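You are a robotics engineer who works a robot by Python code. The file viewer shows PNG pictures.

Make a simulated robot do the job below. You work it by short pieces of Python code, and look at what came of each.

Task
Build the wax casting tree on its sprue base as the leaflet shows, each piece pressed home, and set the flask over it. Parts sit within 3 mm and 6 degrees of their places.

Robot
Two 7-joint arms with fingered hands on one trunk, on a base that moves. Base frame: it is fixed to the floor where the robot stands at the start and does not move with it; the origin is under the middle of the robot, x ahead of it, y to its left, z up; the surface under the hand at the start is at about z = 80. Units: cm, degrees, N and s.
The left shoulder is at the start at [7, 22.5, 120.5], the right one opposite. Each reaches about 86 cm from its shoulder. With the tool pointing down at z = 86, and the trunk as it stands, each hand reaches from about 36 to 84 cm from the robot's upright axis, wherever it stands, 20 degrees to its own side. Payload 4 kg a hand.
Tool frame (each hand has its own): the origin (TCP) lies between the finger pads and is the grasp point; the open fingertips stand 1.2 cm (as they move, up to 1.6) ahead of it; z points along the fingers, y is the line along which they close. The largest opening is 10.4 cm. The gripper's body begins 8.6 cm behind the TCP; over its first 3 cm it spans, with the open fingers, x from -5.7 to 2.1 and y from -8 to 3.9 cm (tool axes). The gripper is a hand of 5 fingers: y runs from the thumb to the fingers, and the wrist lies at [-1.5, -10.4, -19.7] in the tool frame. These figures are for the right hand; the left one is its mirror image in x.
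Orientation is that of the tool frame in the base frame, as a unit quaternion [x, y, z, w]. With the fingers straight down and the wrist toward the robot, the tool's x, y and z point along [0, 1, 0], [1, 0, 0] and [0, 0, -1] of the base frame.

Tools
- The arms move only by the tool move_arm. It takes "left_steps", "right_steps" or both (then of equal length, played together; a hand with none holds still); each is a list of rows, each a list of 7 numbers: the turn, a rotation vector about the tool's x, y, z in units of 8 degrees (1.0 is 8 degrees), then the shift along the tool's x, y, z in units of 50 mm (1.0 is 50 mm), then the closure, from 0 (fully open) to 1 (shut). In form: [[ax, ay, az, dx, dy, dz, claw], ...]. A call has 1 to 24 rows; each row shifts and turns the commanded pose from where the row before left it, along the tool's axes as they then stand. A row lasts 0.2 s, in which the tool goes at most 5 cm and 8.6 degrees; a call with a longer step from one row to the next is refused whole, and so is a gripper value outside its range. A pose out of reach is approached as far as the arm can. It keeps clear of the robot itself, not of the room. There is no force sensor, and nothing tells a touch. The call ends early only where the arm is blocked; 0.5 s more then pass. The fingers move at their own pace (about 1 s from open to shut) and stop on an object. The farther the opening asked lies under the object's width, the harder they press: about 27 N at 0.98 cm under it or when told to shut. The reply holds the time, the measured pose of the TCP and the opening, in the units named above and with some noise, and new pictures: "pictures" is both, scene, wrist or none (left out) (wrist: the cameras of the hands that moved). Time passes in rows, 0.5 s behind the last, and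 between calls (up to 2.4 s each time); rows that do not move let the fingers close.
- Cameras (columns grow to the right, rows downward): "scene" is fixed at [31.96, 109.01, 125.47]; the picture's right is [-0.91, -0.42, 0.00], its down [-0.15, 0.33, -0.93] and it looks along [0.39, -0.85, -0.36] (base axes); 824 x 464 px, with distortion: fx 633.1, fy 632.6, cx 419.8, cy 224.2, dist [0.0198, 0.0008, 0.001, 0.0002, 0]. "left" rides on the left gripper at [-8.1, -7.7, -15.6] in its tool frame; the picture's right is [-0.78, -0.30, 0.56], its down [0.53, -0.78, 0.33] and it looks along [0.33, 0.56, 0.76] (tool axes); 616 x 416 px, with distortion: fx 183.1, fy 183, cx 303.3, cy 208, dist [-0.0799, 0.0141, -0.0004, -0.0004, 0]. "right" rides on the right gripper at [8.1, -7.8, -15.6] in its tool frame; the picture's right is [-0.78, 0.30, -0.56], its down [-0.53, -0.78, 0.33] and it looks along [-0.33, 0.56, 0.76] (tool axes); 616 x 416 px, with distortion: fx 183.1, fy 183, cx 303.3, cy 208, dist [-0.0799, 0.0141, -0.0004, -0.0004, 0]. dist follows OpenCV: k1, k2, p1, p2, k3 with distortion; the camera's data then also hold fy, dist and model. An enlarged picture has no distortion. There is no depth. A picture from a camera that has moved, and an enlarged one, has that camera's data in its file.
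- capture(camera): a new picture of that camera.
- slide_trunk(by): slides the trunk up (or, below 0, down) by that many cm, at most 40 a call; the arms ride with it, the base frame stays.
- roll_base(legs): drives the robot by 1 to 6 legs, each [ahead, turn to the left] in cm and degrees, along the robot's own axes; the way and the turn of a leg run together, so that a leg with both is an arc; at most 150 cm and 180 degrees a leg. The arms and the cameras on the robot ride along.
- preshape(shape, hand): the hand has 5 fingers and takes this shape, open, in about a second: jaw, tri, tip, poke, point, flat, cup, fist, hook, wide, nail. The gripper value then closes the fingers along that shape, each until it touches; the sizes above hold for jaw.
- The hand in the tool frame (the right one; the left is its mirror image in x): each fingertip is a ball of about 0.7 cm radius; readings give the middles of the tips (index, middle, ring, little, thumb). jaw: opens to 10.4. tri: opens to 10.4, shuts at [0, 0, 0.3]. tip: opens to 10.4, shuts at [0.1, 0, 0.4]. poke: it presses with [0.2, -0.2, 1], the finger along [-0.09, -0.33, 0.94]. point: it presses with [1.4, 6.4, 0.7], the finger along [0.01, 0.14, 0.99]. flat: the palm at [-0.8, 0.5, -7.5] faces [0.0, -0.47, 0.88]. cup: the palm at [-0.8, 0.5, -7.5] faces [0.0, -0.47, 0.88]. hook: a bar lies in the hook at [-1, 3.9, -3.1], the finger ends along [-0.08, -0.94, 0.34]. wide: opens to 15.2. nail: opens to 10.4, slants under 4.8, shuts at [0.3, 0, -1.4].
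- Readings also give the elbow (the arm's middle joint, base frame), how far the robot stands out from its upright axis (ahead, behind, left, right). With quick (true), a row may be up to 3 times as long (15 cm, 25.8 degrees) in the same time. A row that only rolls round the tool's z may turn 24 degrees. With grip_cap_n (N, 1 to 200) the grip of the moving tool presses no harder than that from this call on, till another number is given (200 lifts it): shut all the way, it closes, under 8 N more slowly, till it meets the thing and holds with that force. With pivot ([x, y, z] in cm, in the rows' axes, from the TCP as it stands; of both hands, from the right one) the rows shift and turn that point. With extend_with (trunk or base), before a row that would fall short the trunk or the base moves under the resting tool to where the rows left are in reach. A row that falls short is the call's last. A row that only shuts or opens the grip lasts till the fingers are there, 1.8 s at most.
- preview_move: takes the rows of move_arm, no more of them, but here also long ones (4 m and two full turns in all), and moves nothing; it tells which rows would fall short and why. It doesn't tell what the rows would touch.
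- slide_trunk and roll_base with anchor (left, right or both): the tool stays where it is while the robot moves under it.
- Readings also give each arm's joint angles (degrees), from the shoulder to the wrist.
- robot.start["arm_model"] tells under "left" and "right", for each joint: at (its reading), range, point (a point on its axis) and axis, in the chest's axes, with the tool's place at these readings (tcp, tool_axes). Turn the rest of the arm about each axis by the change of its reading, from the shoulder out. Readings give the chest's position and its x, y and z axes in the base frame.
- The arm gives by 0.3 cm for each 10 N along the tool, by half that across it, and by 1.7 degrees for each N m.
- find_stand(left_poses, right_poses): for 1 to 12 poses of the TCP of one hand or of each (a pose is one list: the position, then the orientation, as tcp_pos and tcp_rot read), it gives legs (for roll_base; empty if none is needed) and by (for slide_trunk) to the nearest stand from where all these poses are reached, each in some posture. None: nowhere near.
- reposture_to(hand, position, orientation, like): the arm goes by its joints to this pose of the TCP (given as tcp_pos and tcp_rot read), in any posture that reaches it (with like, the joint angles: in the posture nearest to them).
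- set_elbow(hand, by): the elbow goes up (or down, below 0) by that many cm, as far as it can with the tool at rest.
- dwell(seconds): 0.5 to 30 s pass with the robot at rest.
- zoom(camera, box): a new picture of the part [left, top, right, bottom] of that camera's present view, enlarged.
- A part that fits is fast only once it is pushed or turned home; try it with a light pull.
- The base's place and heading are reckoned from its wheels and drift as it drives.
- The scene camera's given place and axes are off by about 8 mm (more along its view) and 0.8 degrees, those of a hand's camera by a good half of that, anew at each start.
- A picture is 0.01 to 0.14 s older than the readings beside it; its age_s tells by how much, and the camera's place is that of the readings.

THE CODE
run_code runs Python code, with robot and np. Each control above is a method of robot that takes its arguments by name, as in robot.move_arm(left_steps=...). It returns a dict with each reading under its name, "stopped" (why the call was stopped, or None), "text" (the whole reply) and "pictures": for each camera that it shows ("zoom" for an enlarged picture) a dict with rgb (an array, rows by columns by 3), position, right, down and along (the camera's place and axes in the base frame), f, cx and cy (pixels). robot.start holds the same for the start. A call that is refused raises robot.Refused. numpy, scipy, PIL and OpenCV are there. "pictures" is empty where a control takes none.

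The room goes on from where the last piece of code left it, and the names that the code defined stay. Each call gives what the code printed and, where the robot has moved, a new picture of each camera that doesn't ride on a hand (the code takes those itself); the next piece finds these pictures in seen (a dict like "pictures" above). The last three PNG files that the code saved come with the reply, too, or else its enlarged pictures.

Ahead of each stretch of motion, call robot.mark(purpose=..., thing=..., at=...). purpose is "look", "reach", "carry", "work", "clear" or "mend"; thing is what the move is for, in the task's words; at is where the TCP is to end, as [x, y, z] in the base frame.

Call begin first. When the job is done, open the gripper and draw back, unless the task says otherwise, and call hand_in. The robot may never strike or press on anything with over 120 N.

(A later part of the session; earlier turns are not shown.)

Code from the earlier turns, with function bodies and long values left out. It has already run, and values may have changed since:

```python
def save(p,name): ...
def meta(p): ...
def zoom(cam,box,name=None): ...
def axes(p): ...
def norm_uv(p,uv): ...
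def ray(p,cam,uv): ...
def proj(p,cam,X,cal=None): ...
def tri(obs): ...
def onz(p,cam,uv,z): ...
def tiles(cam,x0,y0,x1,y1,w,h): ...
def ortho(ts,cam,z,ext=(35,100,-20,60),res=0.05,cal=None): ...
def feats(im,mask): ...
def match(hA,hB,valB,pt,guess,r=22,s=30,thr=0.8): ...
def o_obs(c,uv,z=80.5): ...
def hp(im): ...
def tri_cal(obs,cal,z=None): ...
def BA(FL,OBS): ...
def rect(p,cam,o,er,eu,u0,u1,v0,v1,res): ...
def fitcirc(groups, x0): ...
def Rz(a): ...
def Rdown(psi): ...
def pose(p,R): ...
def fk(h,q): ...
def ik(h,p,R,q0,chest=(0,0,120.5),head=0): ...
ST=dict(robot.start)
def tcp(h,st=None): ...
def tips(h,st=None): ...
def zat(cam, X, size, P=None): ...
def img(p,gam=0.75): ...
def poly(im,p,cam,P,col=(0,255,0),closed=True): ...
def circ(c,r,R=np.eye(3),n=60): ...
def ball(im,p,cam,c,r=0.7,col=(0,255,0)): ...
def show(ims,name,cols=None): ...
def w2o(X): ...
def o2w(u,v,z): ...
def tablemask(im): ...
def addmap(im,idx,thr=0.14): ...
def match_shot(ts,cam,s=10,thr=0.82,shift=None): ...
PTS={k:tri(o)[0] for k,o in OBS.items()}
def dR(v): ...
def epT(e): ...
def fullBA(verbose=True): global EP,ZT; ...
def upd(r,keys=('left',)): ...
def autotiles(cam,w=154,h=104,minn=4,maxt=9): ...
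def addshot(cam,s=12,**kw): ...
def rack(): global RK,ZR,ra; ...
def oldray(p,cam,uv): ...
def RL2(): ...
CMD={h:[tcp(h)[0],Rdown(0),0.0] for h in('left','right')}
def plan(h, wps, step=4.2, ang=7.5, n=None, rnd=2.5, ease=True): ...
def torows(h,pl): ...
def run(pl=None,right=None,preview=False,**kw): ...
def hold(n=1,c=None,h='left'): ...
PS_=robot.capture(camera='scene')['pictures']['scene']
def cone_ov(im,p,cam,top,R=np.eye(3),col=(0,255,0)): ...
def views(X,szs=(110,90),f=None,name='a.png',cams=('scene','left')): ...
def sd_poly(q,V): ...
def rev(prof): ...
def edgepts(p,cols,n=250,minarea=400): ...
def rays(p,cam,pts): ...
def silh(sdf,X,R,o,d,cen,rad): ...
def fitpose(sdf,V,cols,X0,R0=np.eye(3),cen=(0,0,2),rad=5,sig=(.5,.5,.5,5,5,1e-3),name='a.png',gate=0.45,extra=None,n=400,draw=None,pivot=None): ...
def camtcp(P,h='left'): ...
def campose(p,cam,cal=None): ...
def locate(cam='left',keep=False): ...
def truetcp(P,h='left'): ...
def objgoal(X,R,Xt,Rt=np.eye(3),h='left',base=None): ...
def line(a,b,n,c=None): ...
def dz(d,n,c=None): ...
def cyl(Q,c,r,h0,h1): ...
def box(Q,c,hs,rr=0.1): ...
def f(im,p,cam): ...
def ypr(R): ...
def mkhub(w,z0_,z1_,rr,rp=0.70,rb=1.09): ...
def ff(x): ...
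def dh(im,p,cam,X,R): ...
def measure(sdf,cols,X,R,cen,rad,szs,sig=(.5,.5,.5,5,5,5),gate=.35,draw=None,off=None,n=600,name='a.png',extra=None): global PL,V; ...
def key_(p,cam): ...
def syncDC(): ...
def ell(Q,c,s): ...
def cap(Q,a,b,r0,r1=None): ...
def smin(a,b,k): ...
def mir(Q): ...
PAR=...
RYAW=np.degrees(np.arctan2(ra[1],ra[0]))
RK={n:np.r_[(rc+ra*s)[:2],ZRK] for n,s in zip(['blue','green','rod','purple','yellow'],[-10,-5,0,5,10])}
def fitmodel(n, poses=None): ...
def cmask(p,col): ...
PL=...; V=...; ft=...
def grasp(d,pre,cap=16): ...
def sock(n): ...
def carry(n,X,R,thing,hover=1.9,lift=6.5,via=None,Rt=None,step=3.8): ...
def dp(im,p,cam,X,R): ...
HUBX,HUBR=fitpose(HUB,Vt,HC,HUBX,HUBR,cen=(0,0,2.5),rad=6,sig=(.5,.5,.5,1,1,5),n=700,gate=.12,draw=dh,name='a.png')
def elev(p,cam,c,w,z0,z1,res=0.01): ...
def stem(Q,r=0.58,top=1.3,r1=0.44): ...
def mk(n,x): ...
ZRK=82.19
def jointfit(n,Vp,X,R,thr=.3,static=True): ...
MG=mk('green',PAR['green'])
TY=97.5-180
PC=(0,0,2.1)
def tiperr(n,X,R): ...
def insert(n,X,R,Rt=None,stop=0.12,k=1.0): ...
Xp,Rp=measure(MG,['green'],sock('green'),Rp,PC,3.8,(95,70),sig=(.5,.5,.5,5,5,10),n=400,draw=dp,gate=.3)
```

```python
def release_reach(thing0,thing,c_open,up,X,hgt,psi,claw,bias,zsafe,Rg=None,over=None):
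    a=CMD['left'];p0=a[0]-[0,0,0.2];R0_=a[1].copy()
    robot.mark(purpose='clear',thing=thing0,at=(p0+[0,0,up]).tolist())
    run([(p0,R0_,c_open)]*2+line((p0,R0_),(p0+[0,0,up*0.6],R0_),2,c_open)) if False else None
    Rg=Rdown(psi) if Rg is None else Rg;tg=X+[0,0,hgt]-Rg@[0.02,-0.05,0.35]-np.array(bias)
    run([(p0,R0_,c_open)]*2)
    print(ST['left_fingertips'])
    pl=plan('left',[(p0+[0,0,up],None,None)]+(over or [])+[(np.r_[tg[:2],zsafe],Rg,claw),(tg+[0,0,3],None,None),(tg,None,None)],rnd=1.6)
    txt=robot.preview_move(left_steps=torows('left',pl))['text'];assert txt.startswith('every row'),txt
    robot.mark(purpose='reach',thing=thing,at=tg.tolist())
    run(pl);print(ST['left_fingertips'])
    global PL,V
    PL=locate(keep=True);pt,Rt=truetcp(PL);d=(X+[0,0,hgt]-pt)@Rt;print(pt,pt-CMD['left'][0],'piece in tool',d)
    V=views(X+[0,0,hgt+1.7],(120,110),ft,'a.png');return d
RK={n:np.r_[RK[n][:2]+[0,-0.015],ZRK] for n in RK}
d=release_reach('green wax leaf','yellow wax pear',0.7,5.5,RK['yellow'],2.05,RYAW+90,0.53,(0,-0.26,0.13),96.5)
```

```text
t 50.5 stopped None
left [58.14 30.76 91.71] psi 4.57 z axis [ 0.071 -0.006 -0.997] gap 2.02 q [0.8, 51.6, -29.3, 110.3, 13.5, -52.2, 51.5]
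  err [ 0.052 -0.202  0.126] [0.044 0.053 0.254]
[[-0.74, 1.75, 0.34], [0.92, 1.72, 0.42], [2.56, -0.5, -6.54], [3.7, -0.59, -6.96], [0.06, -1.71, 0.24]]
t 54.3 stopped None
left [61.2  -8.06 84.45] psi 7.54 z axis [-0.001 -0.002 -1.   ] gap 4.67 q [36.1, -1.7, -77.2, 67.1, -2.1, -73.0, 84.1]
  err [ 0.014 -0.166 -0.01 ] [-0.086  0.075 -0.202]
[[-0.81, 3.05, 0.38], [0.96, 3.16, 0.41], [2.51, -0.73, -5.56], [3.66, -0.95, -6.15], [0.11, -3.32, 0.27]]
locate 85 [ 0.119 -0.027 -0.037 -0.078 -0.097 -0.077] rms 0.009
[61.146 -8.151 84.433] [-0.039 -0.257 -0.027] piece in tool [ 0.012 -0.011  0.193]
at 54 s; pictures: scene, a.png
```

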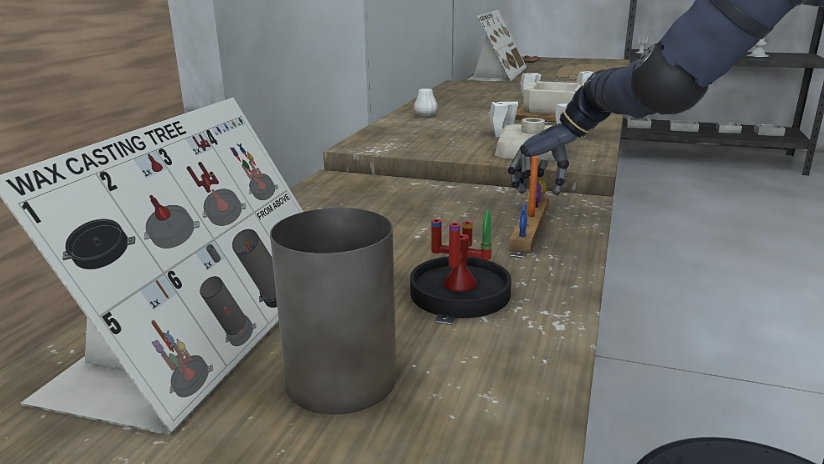

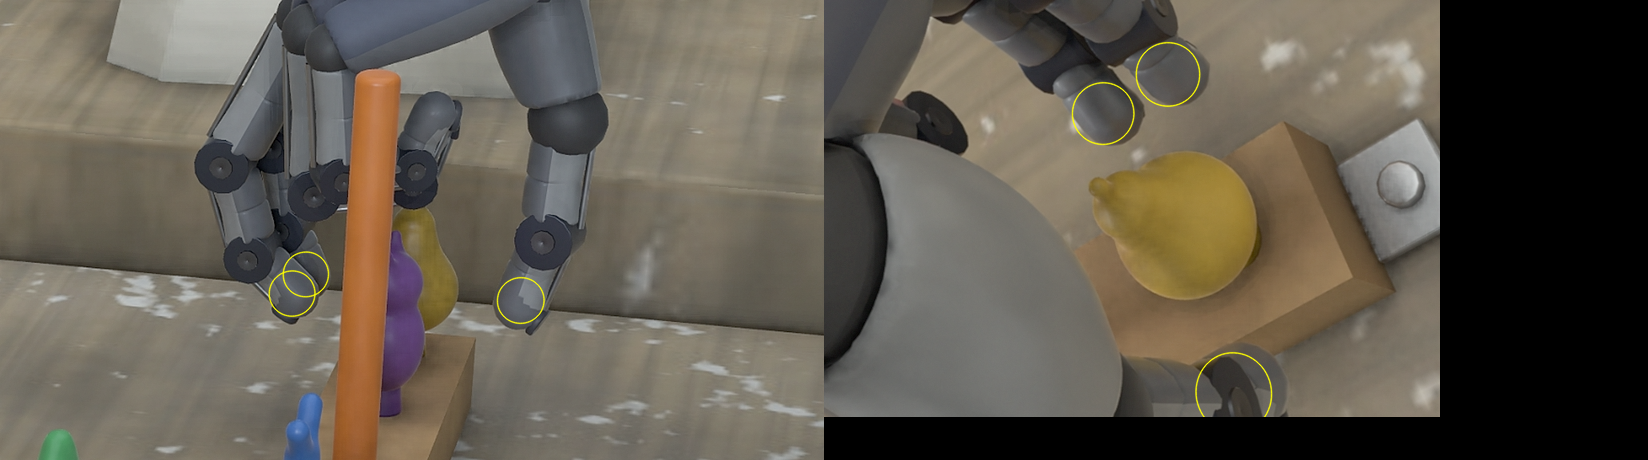

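```python
grasp([0,0.0,-0.14],0.68)
MY=mk('yellow',PAR['yellow'])
Xp,Rp=measure(MY,['yellow'],RK['yellow'],Rz(RYAW),PC,3.8,(90,80),sig=(.5,.5,.2,5,5,10),n=400)
```

```text
t 56.7 stopped None
left [61.12 -8.07 84.65] psi 7.54 z axis [-0.003 -0.    -1.   ] gap 1.97 q [36.1, -1.6, -77.0, 67.4, -2.0, -73.3, 83.8]
  err [-0.066 -0.176  0.05 ] [-0.011  0.162 -0.202]
[[-0.79, 1.55, 0.33], [0.82, 1.6, 0.31], [2.45, -0.74, -6.25], [3.58, -0.64, -6.67], [-0.03, -1.71, 0.33]]
locate 87 [ 0.069 -0.009  0.012  0.077  0.009 -0.056] rms 0.01
tcp [61.101 -8.19  84.621] true-cmd [-0.085 -0.297  0.021]
  scene 359 inliers 191 median 0.0
  left 439 inliers 256 median 0.0
 X [61.238 -8.203 82.145] rot [ -0.67    0.598 -70.194] sd [0.006 0.008 0.009 0.327 0.205 0.554]
yaw -70.20 up [0.82 0.19] in hand [-0.03   0.138  2.476]
at 57 s; pictures: scene, a.png
```

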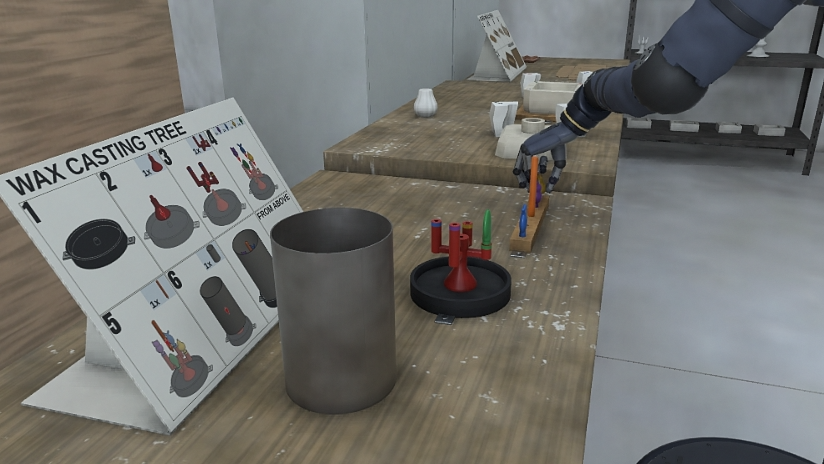

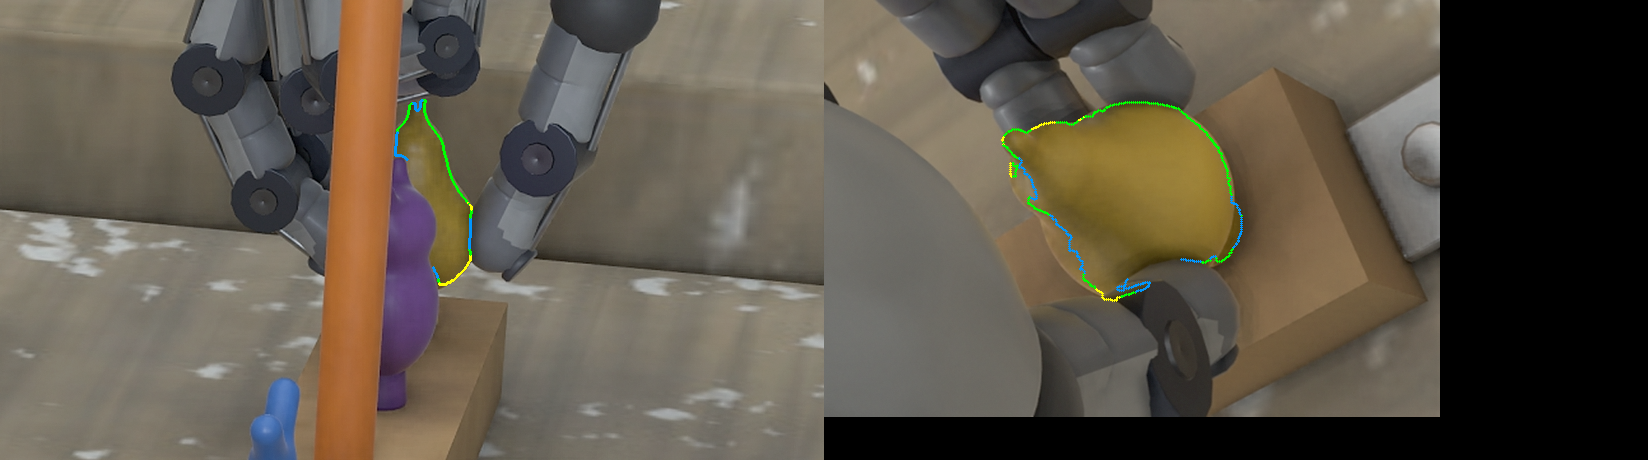

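```python
Rp=Rz(RYAW+70.2)@Rp
Xp,Rp=carry('yellow',Xp,Rp,'yellow wax pear',lift=7,hover=1.7,via=lambda gl:[([65.5,-0.5,96.3],None,None),(gl[0]+[0.6,-3,1.8],gl[1],None)])
print('expected',Xp)
Xp,Rp=measure(MY,['yellow'],Xp,Rp,PC,3.8,(100,70),sig=(.5,.5,.5,5,5,.5),n=400,draw=dp,name='b.png')
Xp,Rp=jointfit('yellow',V,Xp,Rp,thr=.25);MY=mk('yellow',PAR['yellow']);print('tip',tiperr('yellow',Xp,Rp))
```

```text
t 60.4 stopped None
left [62.35 27.89 93.87] psi 7.54 z axis [ 0.015  0.002 -1.   ] gap 1.89 q [31.0, 55.3, -60.0, 106.8, 19.2, -59.4, 67.1]
  err [ 0.108 -0.067  0.041] [ 0.126 -0.041  0.048]
[[-0.89, 1.51, 0.47], [0.82, 1.6, 0.31], [2.51, -0.47, -6.55], [3.65, -0.5, -7.13], [-0.08, -1.73, 0.28]]
locate 114 [ 0.004 -0.04  -0.093  0.078 -0.048 -0.037] rms 0.009
expected [62.42  27.719 91.455]
locate 113 [ 0.004 -0.039 -0.093  0.078 -0.047 -0.036] rms 0.01
tcp [62.241 27.722 93.929] true-cmd [-0.001 -0.235  0.1  ]
  scene 333 inliers 243 median -0.006
  left 332 inliers 168 median 0.011
 X [62.41  27.619 91.473] rot [ -1.119  -0.383 -82.334] sd [0.005 0.009 0.01  0.298 0.15  0.498]
yaw -82.33 up [0.41 1.  ] in hand [-0.127  0.115  2.458]
yellow [-0.017 -0.006  0.019 -0.005] [1.982 1.364 1.259 3.507 0.659 1.048 0.719 0.194 4.96 ]
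held [62.397 27.645 91.507] yaw -81.43 up [0.54 0.78] sd [0.004 0.007 0.01  0.175 0.1   4.192]
tip [ 0.059 -0.017  0.832]
at 60 s; pictures: scene, b.png, a.png
```

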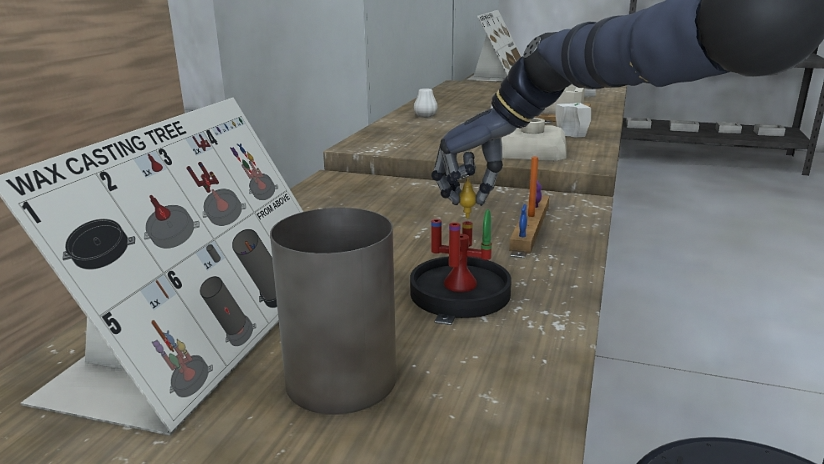

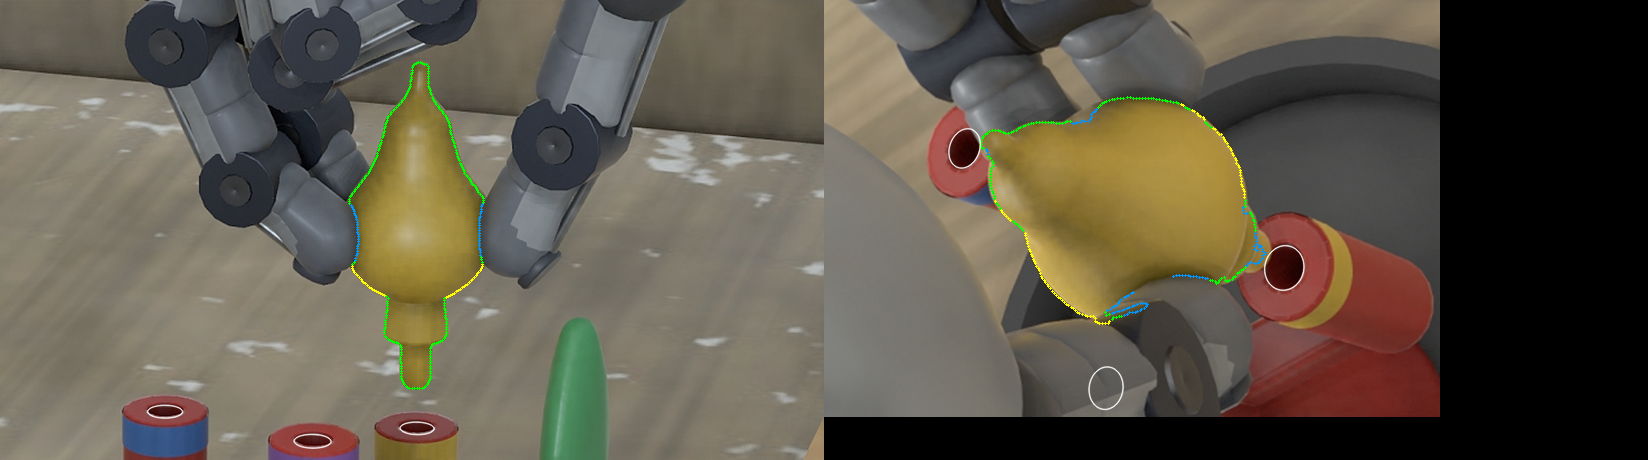

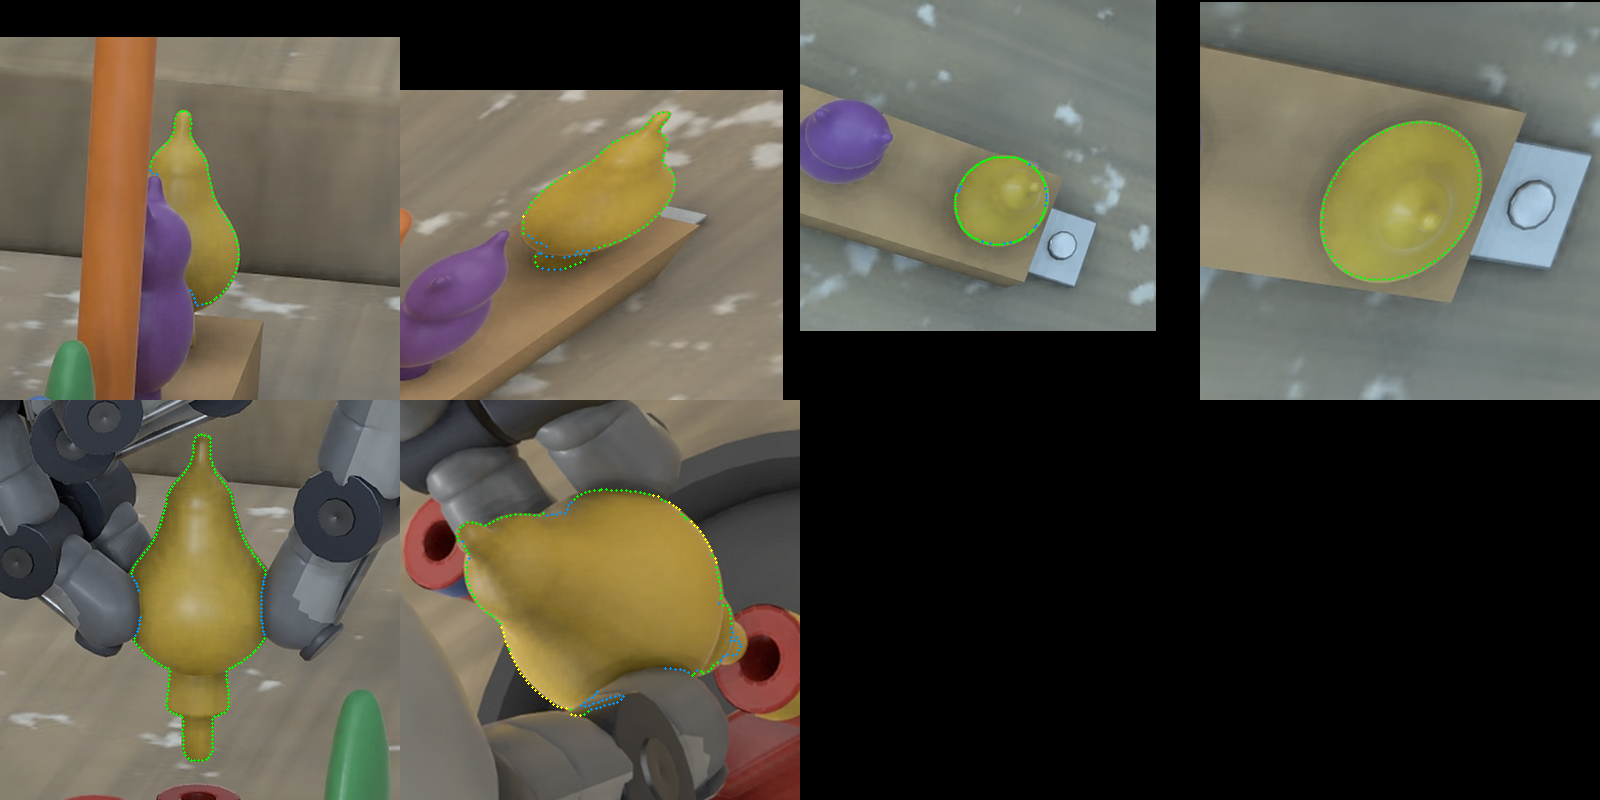

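```python
def pinview(n,X,R,name='a.png',rs=.58):
    ims=[]
    for cam,sz,P in(('scene',50,PS_),('left',40,PL)):
        p=zat(cam,X+[0,0,-0.6],sz,P);im=img(p)
        poly(im,p,cam,circ(X,rs,R));poly(im,p,cam,circ(X+R@[0,0,-.84],.285,R));poly(im,p,cam,circ(X+R@[0,0,-1],.2,R));poly(im,p,cam,circ(sock(n),.31,HUBR),(255,255,255));ims.append(im)
    show(ims,name)
pinview('yellow',Xp,Rp)
```

```text
at 60 s; pictures: a.png
```

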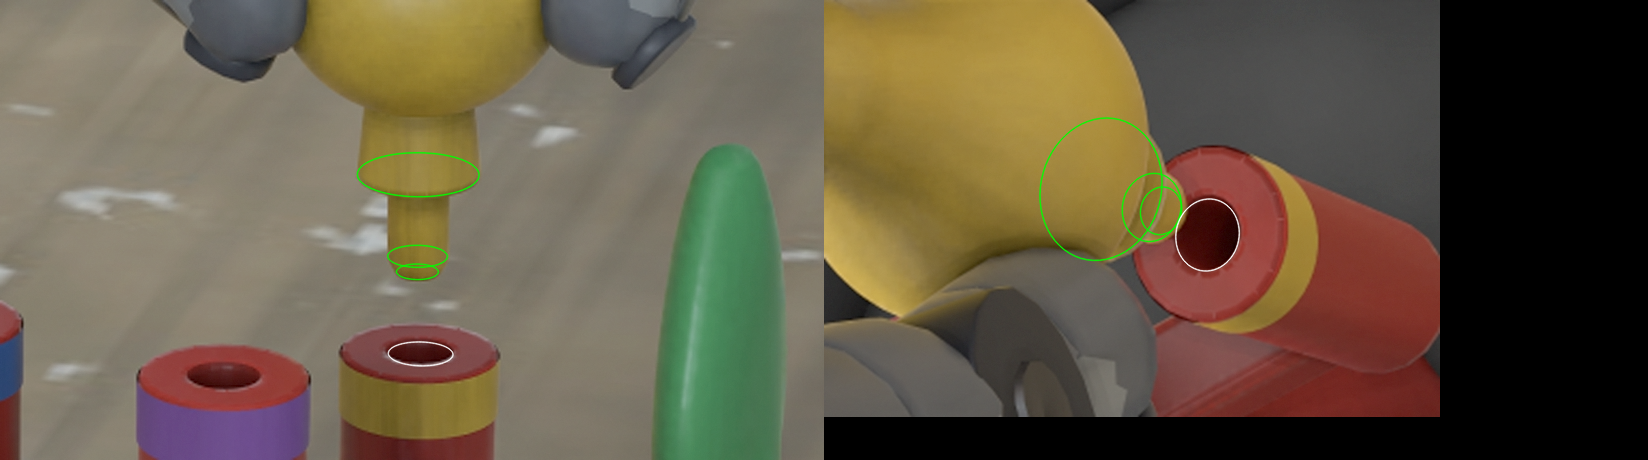

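```python
def seat(n,S,X,R,Rt=None,cols=None,szs=(100,70),sig=(.5,.5,.5,5,5,10),cen=PC,rad=3.8):
    Rt=Rz(TY) if Rt is None else Rt;cols=cols or [n]
    g1=objgoal(X,R,sock(n)+[0,0,1.18],Rt);run(line(CMD['left'],g1,2))
    X,R=measure(S,cols,sock(n)+[0,0,1.2],Rt,cen,rad,szs,sig=sig,n=400,draw=dp,gate=.2,name='b.png');e=tiperr(n,X,R);print('tip',e);pinview(n,X,R,'c.png')
    if np.hypot(e[0],e[1])<0.13 and abs(e[2]-.2)<.2:
        X,R=insert(n,X,R,Rt)
        X,R=measure(S,cols,X,R,cen,rad,szs,sig=sig,n=400,draw=dp,gate=.2);print('shoulder',X-sock(n))
    return X,R
Rp=Rz(-0.9)@Rp
Xp,Rp=seat('yellow',MY,Xp,Rp,sig=(.5,.5,.5,5,5,.3))
```

```text
t 61.2 stopped None
left [62.09 27.75 93.26] psi 7.54 z axis [ 0.024  0.006 -1.   ] gap 1.95 q [30.1, 54.9, -60.2, 106.4, 17.4, -58.8, 67.9]
  err [-0.062 -0.18   0.081] [-0.455  0.037  0.216]
locate 115 [-0.033 -0.008 -0.034  0.088 -0.032  0.077] rms 0.01
tcp [62.091 27.637 93.283] true-cmd [-0.061 -0.292  0.104]
  scene 260 inliers 237 median -0.004
  left 323 inliers 217 median 0.005
 X [62.225 27.589 90.865] rot [ -0.55   -0.994 -82.493] sd [0.005 0.007 0.008 0.274 0.155 0.3  ]
yaw -82.50 up [-0.35  0.98] in hand [-0.077  0.067  2.419]
tip [-0.097 -0.076  0.191]
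t 62.5 stopped None
left [62.25 27.68 92.28] psi 7.52 z axis [ 0.024  0.03  -0.999] gap 1.96 q [29.8, 53.5, -60.7, 104.8, 15.6, -59.1, 67.9]
  err [-0.02  -0.269  0.166] [-0.053 -0.31   0.236]
[[-0.89, 1.51, 0.47], [0.87, 1.67, 0.38], [2.51, -0.47, -6.55], [3.65, -0.5, -7.13], [-0.12, -1.76, 0.28]]
locate 109 [ 0.075  0.05  -0.078 -0.025  0.    -0.045] rms 0.009
tcp [62.21  27.691 92.239] true-cmd [-0.06  -0.258  0.125]
  scene 320 inliers 260 median -0.002
  left 307 inliers 188 median 0.001
 X [62.345 27.668 89.82 ] rot [  0.167  -0.433 -82.495] sd [0.005 0.007 0.007 0.241 0.156 0.299]
yaw -82.50 up [-0.4   0.15] in hand [-0.106  0.068  2.419]
shoulder [0.016 0.02  0.146]
at 63 s; pictures: scene, b.png, c.png, a.png
```

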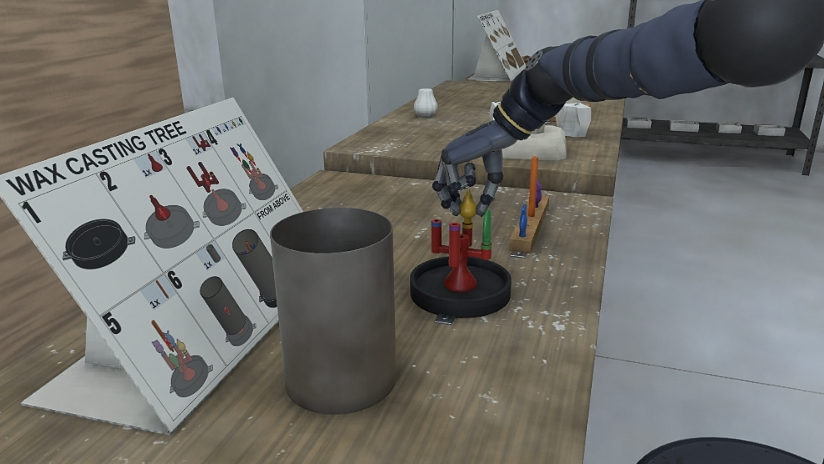

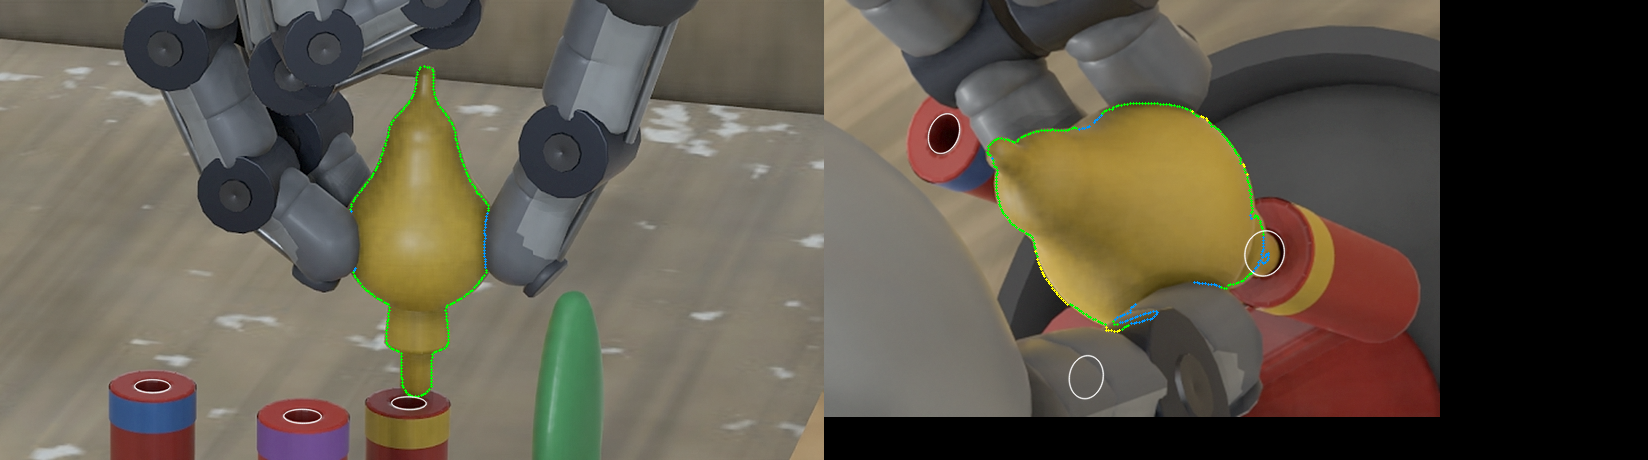

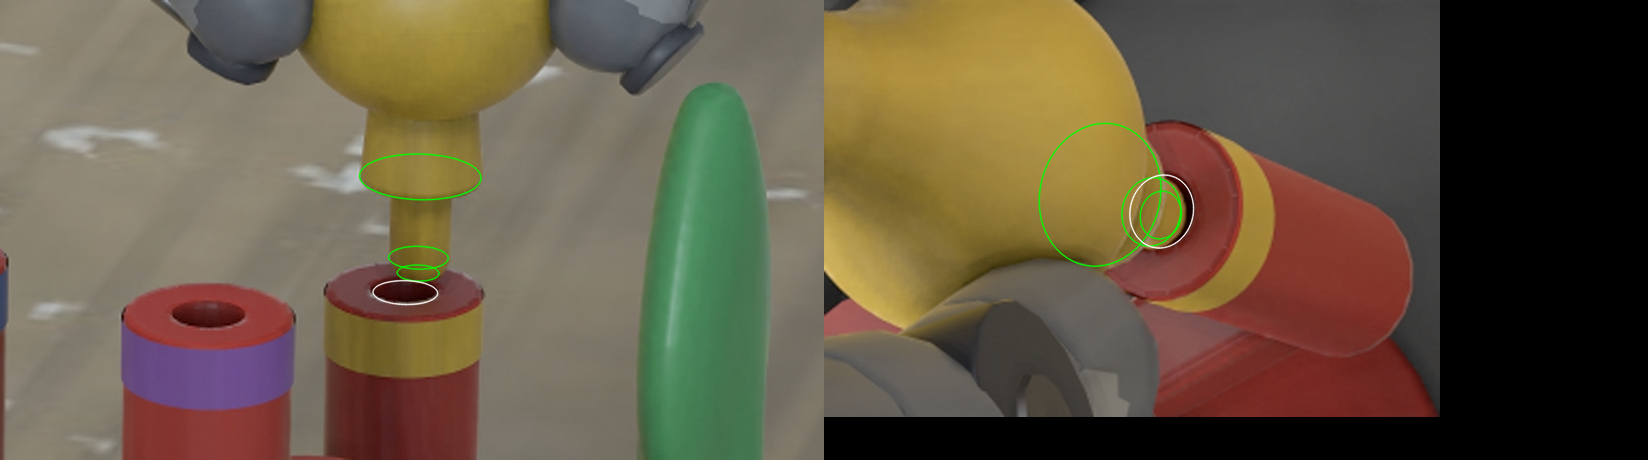

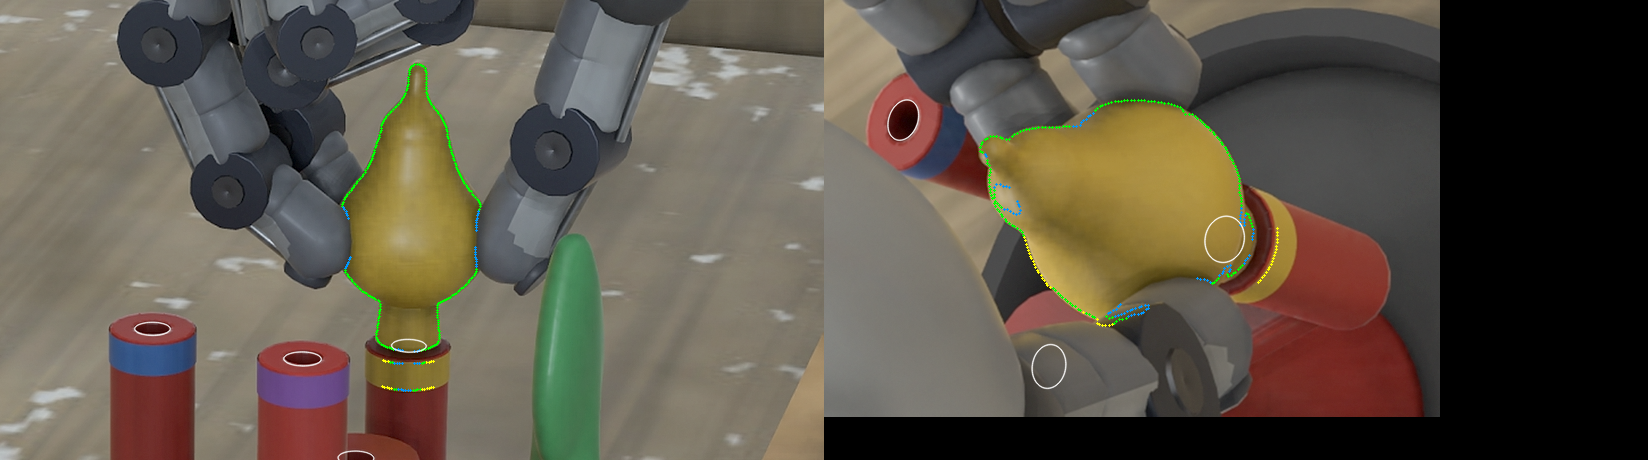

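```python
def press_pull(n,S,X,R,thing,cols=None,szs=(100,70),sig=(.5,.5,.5,5,5,10),cen=PC,rad=3.8,push=0.42,pull=0.24):
    cols=cols or [n];gap=X[2]-sock(n)[2]
    robot.mark(purpose='work',thing=thing,at=(CMD['left'][0]-[0,0,gap]).tolist())
    run(dz(-(gap+push),3))
    X,R=measure(S,cols,sock(n),R,cen,rad,szs,sig=sig,n=400,draw=dp,gate=.2,name='b.png');print('pressed: shoulder',X-sock(n))
    if X[2]-sock(n)[2]<0.07:
        run(dz(push+pull,3))
        X,R=measure(S,cols,sock(n),R,cen,rad,szs,sig=sig,n=400,draw=dp,gate=.3);print('pulled: shoulder',X-sock(n))
    return X,R
Xp,Rp=press_pull('yellow',MY,Xp,Rp,'yellow wax pear',sig=(.5,.5,.5,5,5,.3))
```

```text
t 63.6 stopped None
left [62.26 27.74 92.03] psi 7.52 z axis [ 0.025  0.026 -0.999] gap 1.92 q [31.0, 53.7, -62.4, 104.3, 15.5, -58.4, 69.0]
  err [-0.01  -0.209  0.482] [-0.29  -0.406  0.232]
locate 108 [ 0.032 -0.031 -0.081  0.088  0.08   0.002] rms 0.009
tcp [62.267 27.65  92.061] true-cmd [-0.002 -0.299  0.513]
  scene 327 inliers 252 median -0.003
  left 313 inliers 199 median 0.005
 X [62.367 27.635 89.702] rot [ -0.036   0.256 -82.496] sd [0.005 0.007 0.007 0.28  0.17  0.3  ]
yaw -82.50 up [ 0.2  -0.13] in hand [-0.086  0.027  2.359]
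pressed: shoulder [ 0.038 -0.013  0.027]
t 64.7 stopped None
left [62.21 27.63 92.18] psi 7.36 z axis [ 0.021  0.03  -0.999] gap 1.82 q [31.1, 53.9, -62.3, 104.8, 15.9, -59.0, 68.7]
  err [-0.06  -0.319 -0.028] [-0.062 -0.146  0.076]
locate 106 [ 0.058  0.069 -0.152  0.104 -0.05  -0.002] rms 0.007
tcp [62.232 27.672 92.197] true-cmd [-0.038 -0.277 -0.011]
  scene 376 inliers 252 median -0.003
  left 366 inliers 191 median 0.005
 X [62.361 27.636 89.719] rot [ -0.473  -0.393 -82.494] sd [0.005 0.007 0.007 0.277 0.174 0.3  ]
yaw -82.49 up [0.01 0.56] in hand [-0.122  0.064  2.477]
pulled: shoulder [ 0.033 -0.012  0.045]
at 65 s; pictures: scene, b.png, a.png
```

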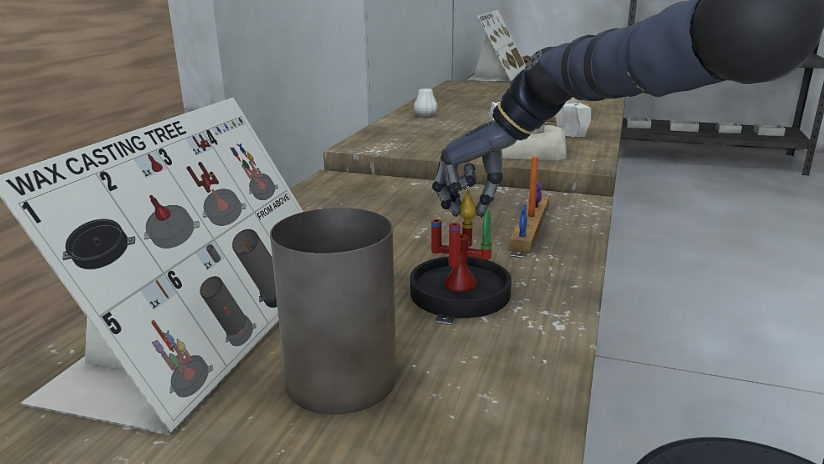

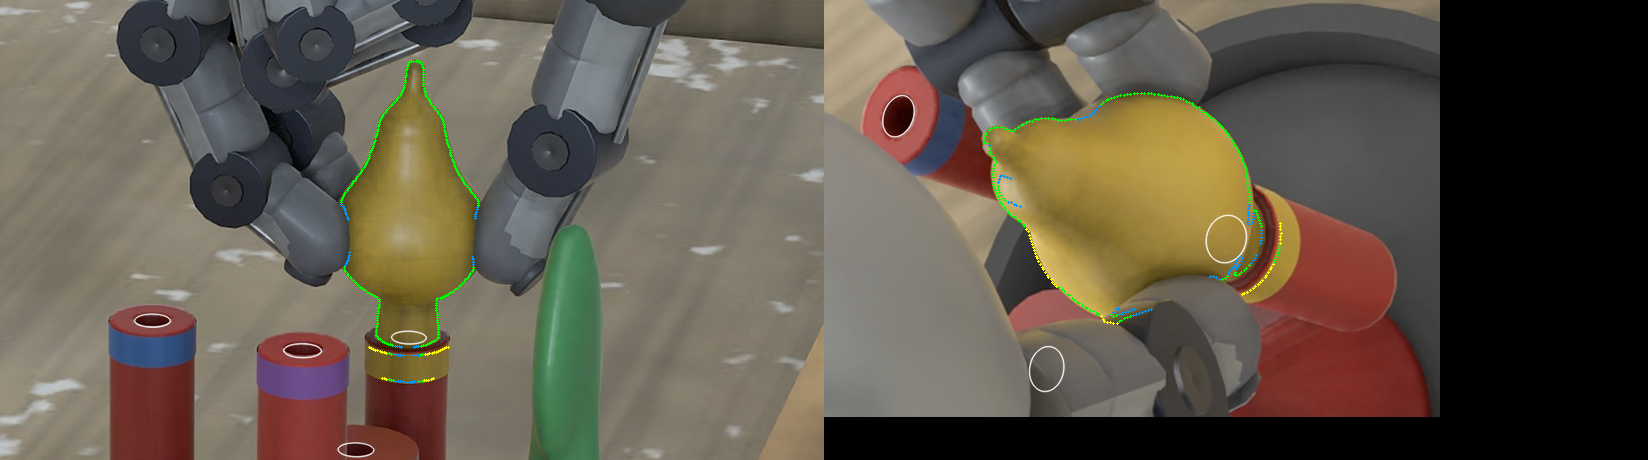

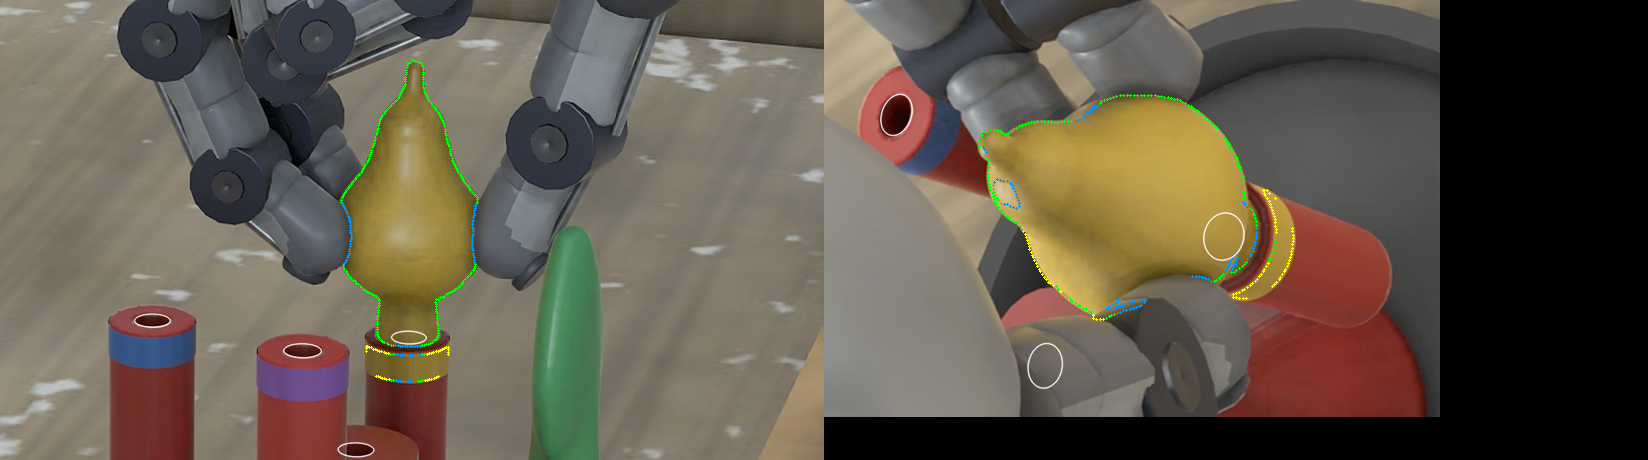

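```python
Rg=Rdown(RYAW+90-30)@dR([0,15,0])
X=RK['purple'];tgp=X+[0,0,2.15]-Rg@[0,0,.35]
print('rod in tool',[((np.r_[PTS['rod'][:2],z]-tgp)@Rg).round(1) for z in(87,89,91,93.3)])
d=release_reach('yellow wax pear','purple wax owl',0.6,5.5,X,2.15,0,0.58,(-0.04,-0.27,0.03),97.0,Rg=Rg)
```

```text
rod in tool [array([ 4.9, -2.5, -1.1]), array([ 5.4, -2.5, -3. ]), array([ 5.9, -2.5, -5. ]), array([ 6.5, -2.5, -7.2])]
t 65.6 stopped None
left [62.25 27.96 92.07] psi 7.36 z axis [ 0.022  0.028 -0.999] gap 3.28 q [30.9, 53.9, -62.3, 104.6, 15.6, -58.7, 68.8]
  err [-0.02   0.011  0.062] [-0.137 -0.232  0.074]
[[-0.87, 2.56, 0.41], [0.88, 2.41, 0.43], [2.51, -0.58, -6.44], [3.7, -0.75, -6.88], [-0.07, -2.65, 0.35]]
t 69.0 stopped None
left [60.58 -3.14 84.87] psi -22.31 z axis [ 0.101  0.242 -0.965] gap 4.22 q [39.0, 9.0, -83.9, 78.7, 0.8, -67.8, 57.1]
  err [ 0.076 -0.103  0.227] [ 0.135 -0.135 -0.053]
[[-0.86, 2.94, 0.36], [0.93, 2.91, 0.38], [2.47, -0.71, -5.51], [3.55, -0.79, -6.28], [-0.02, -2.99, 0.4]]
locate 58 [ 0.185 -0.082 -0.076  0.081 -0.015 -0.102] rms 0.005
[60.454 -3.221 84.796] [-0.05  -0.184  0.153] piece in tool [-0.086 -0.007  0.449]
at 69 s; pictures: scene, a.png
```

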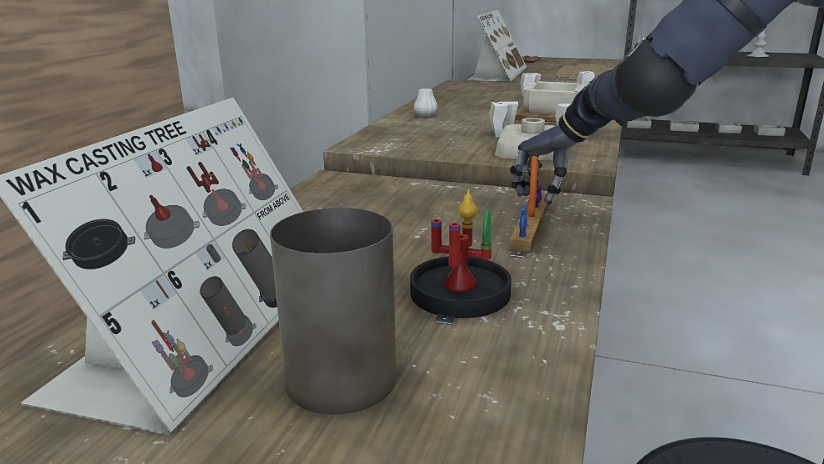

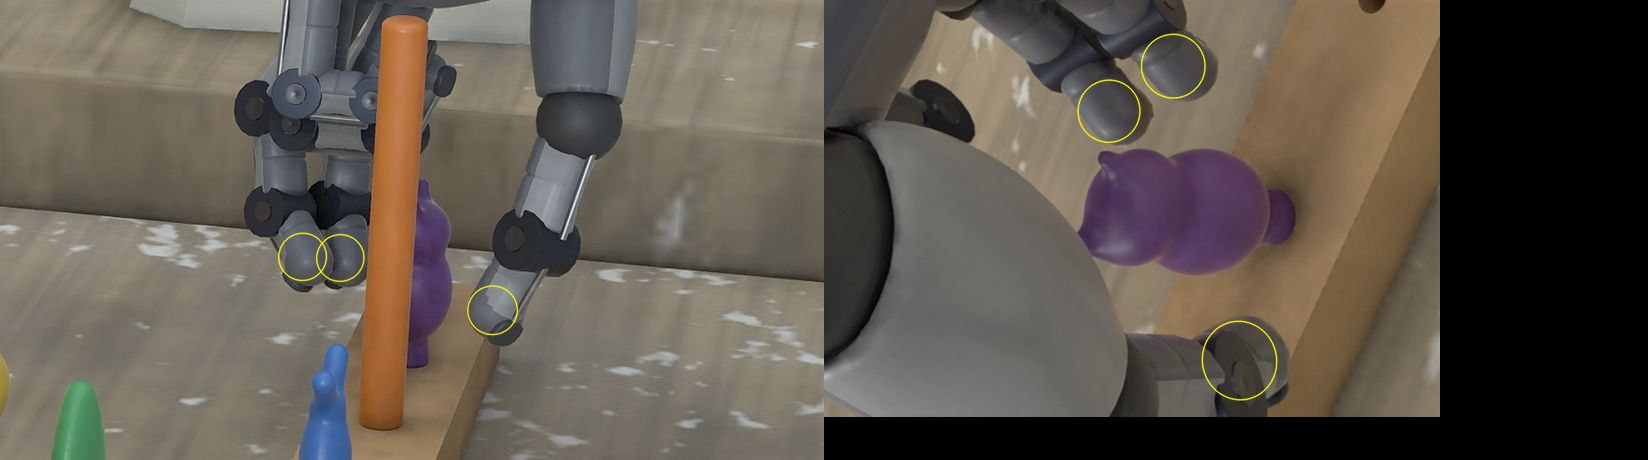

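```python
grasp([-0.1,-0.05,0.09],0.73)
MP=mk('purple',PAR['purple'])
Xp,Rp=measure(MP,['purple'],RK['purple']-[0,0,.03],Rz(RYAW),PC,3.8,(90,80),sig=(.5,.5,.2,5,5,10),n=400)
```

```text
t 71.0 stopped None
left [60.49 -3.37 84.68] psi -22.31 z axis [ 0.101  0.242 -0.965] gap 1.81 q [38.9, 8.8, -83.9, 78.5, 0.6, -67.7, 57.2]
  err [ 0.06  -0.284  0.15 ] [ 0.135 -0.135 -0.053]
[[-0.94, 1.47, 0.27], [0.86, 1.54, 0.32], [2.61, -0.67, -6.13], [3.53, -0.72, -6.79], [-0.11, -1.28, 0.27]]
locate 59 [ 0.048 -0.047 -0.191  0.015 -0.008  0.046] rms 0.004
tcp [60.391 -3.356 84.721] true-cmd [-0.04  -0.271  0.191]
  scene 238 inliers 177 median 0.003
  left 305 inliers 191 median -0.006
 X [60.509 -3.243 82.169] rot [ -4.275   3.412 -81.016] sd [0.006 0.007 0.009 0.261 0.223 2.439]
yaw -81.06 up [4.93 0.95] in hand [-0.522  0.067  2.502]
at 71 s; pictures: scene, a.png
```

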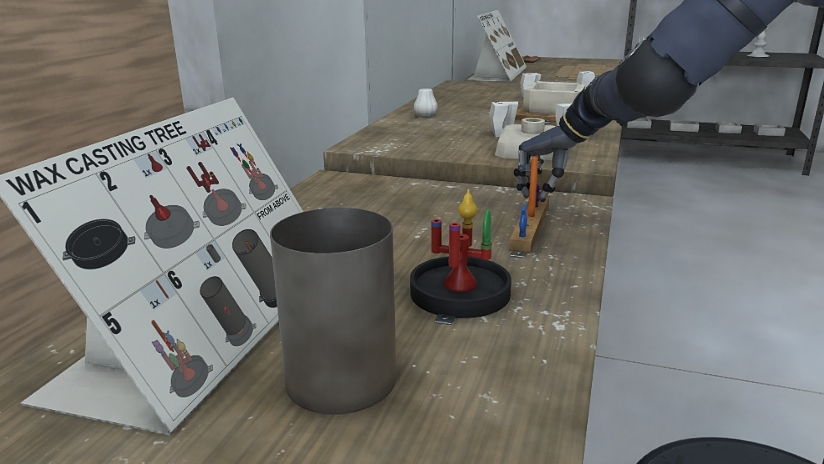

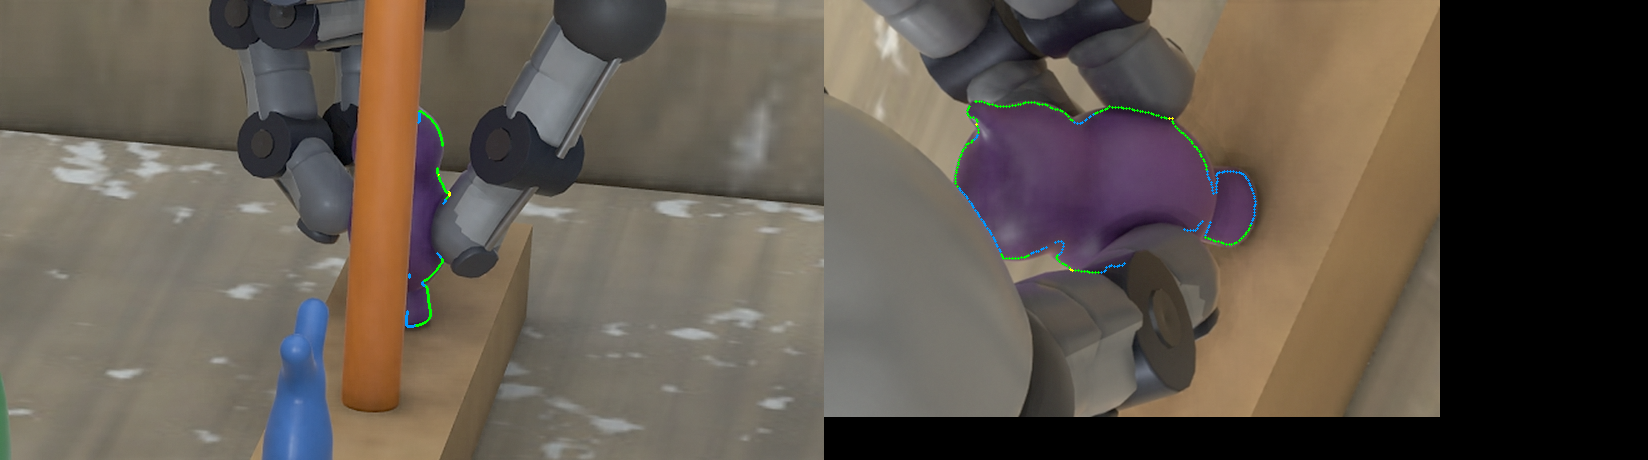

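```python
Xp,Rp=carry('purple',Xp,Rp,'purple wax owl',lift=13.2,hover=1.7,via=lambda gl:[(gl[0]+[0,-12,3.2],gl[1],None),(gl[0]+[0,-1.0,3.2],None,None)])
print('expected',Xp)
Xp,Rp=measure(MP,['purple'],Xp,Rp,PC,3.8,(100,70),sig=(.5,.5,.5,5,5,8),n=400,draw=dp,name='b.png')
Xp,Rp=jointfit('purple',V,Xp,Rp,thr=.22);MP=mk('purple',PAR['purple']);print('tip',tiperr('purple',Xp,Rp));pinview('purple',Xp,Rp,'c.png')
```

```text
t 75.1 stopped None
left [61.02 34.97 96.45] psi -23.77 z axis [ 0.185  0.254 -0.949] gap 1.8 q [36.8, 70.7, -70.6, 110.0, 18.1, -38.7, 41.4]
  err [-0.076 -0.16   0.123] [0.207 0.132 0.03 ]
[[-0.82, 1.46, 0.33], [0.86, 1.54, 0.32], [2.42, -0.49, -6.56], [3.63, -0.47, -7.03], [-0.11, -1.28, 0.27]]
locate 115 [ 0.033 -0.09  -0.053 -0.124 -0.043  0.013] rms 0.011
expected [61.364 35.026 93.848]
locate 111 [ 0.032 -0.09  -0.053 -0.124 -0.042  0.013] rms 0.01
tcp [61.032 34.875 96.38 ] true-cmd [-0.063 -0.255  0.053]
  scene 440 inliers 371 median 0.005
  left 295 inliers 163 median -0.007
 X [61.425 35.046 93.877] rot [ -0.387  -0.118 -87.552] sd [0.005 0.006 0.008 0.175 0.143 1.048]
yaw -87.55 up [0.17 0.33] in hand [-0.473  0.117  2.491]
purple [-0.009 -0.01   0.006 -0.031] [2.118 1.215 1.068 1.492 3.791 1.075 0.926 0.884 0.764 0.909 4.923]
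held [61.42  35.051 93.904] yaw -86.24 up [0.06 0.46] sd [0.004 0.006 0.01  0.153 0.122 0.883]
tip [0.046 0.038 0.625]
at 75 s; pictures: scene, b.png, a.png, c.png
```

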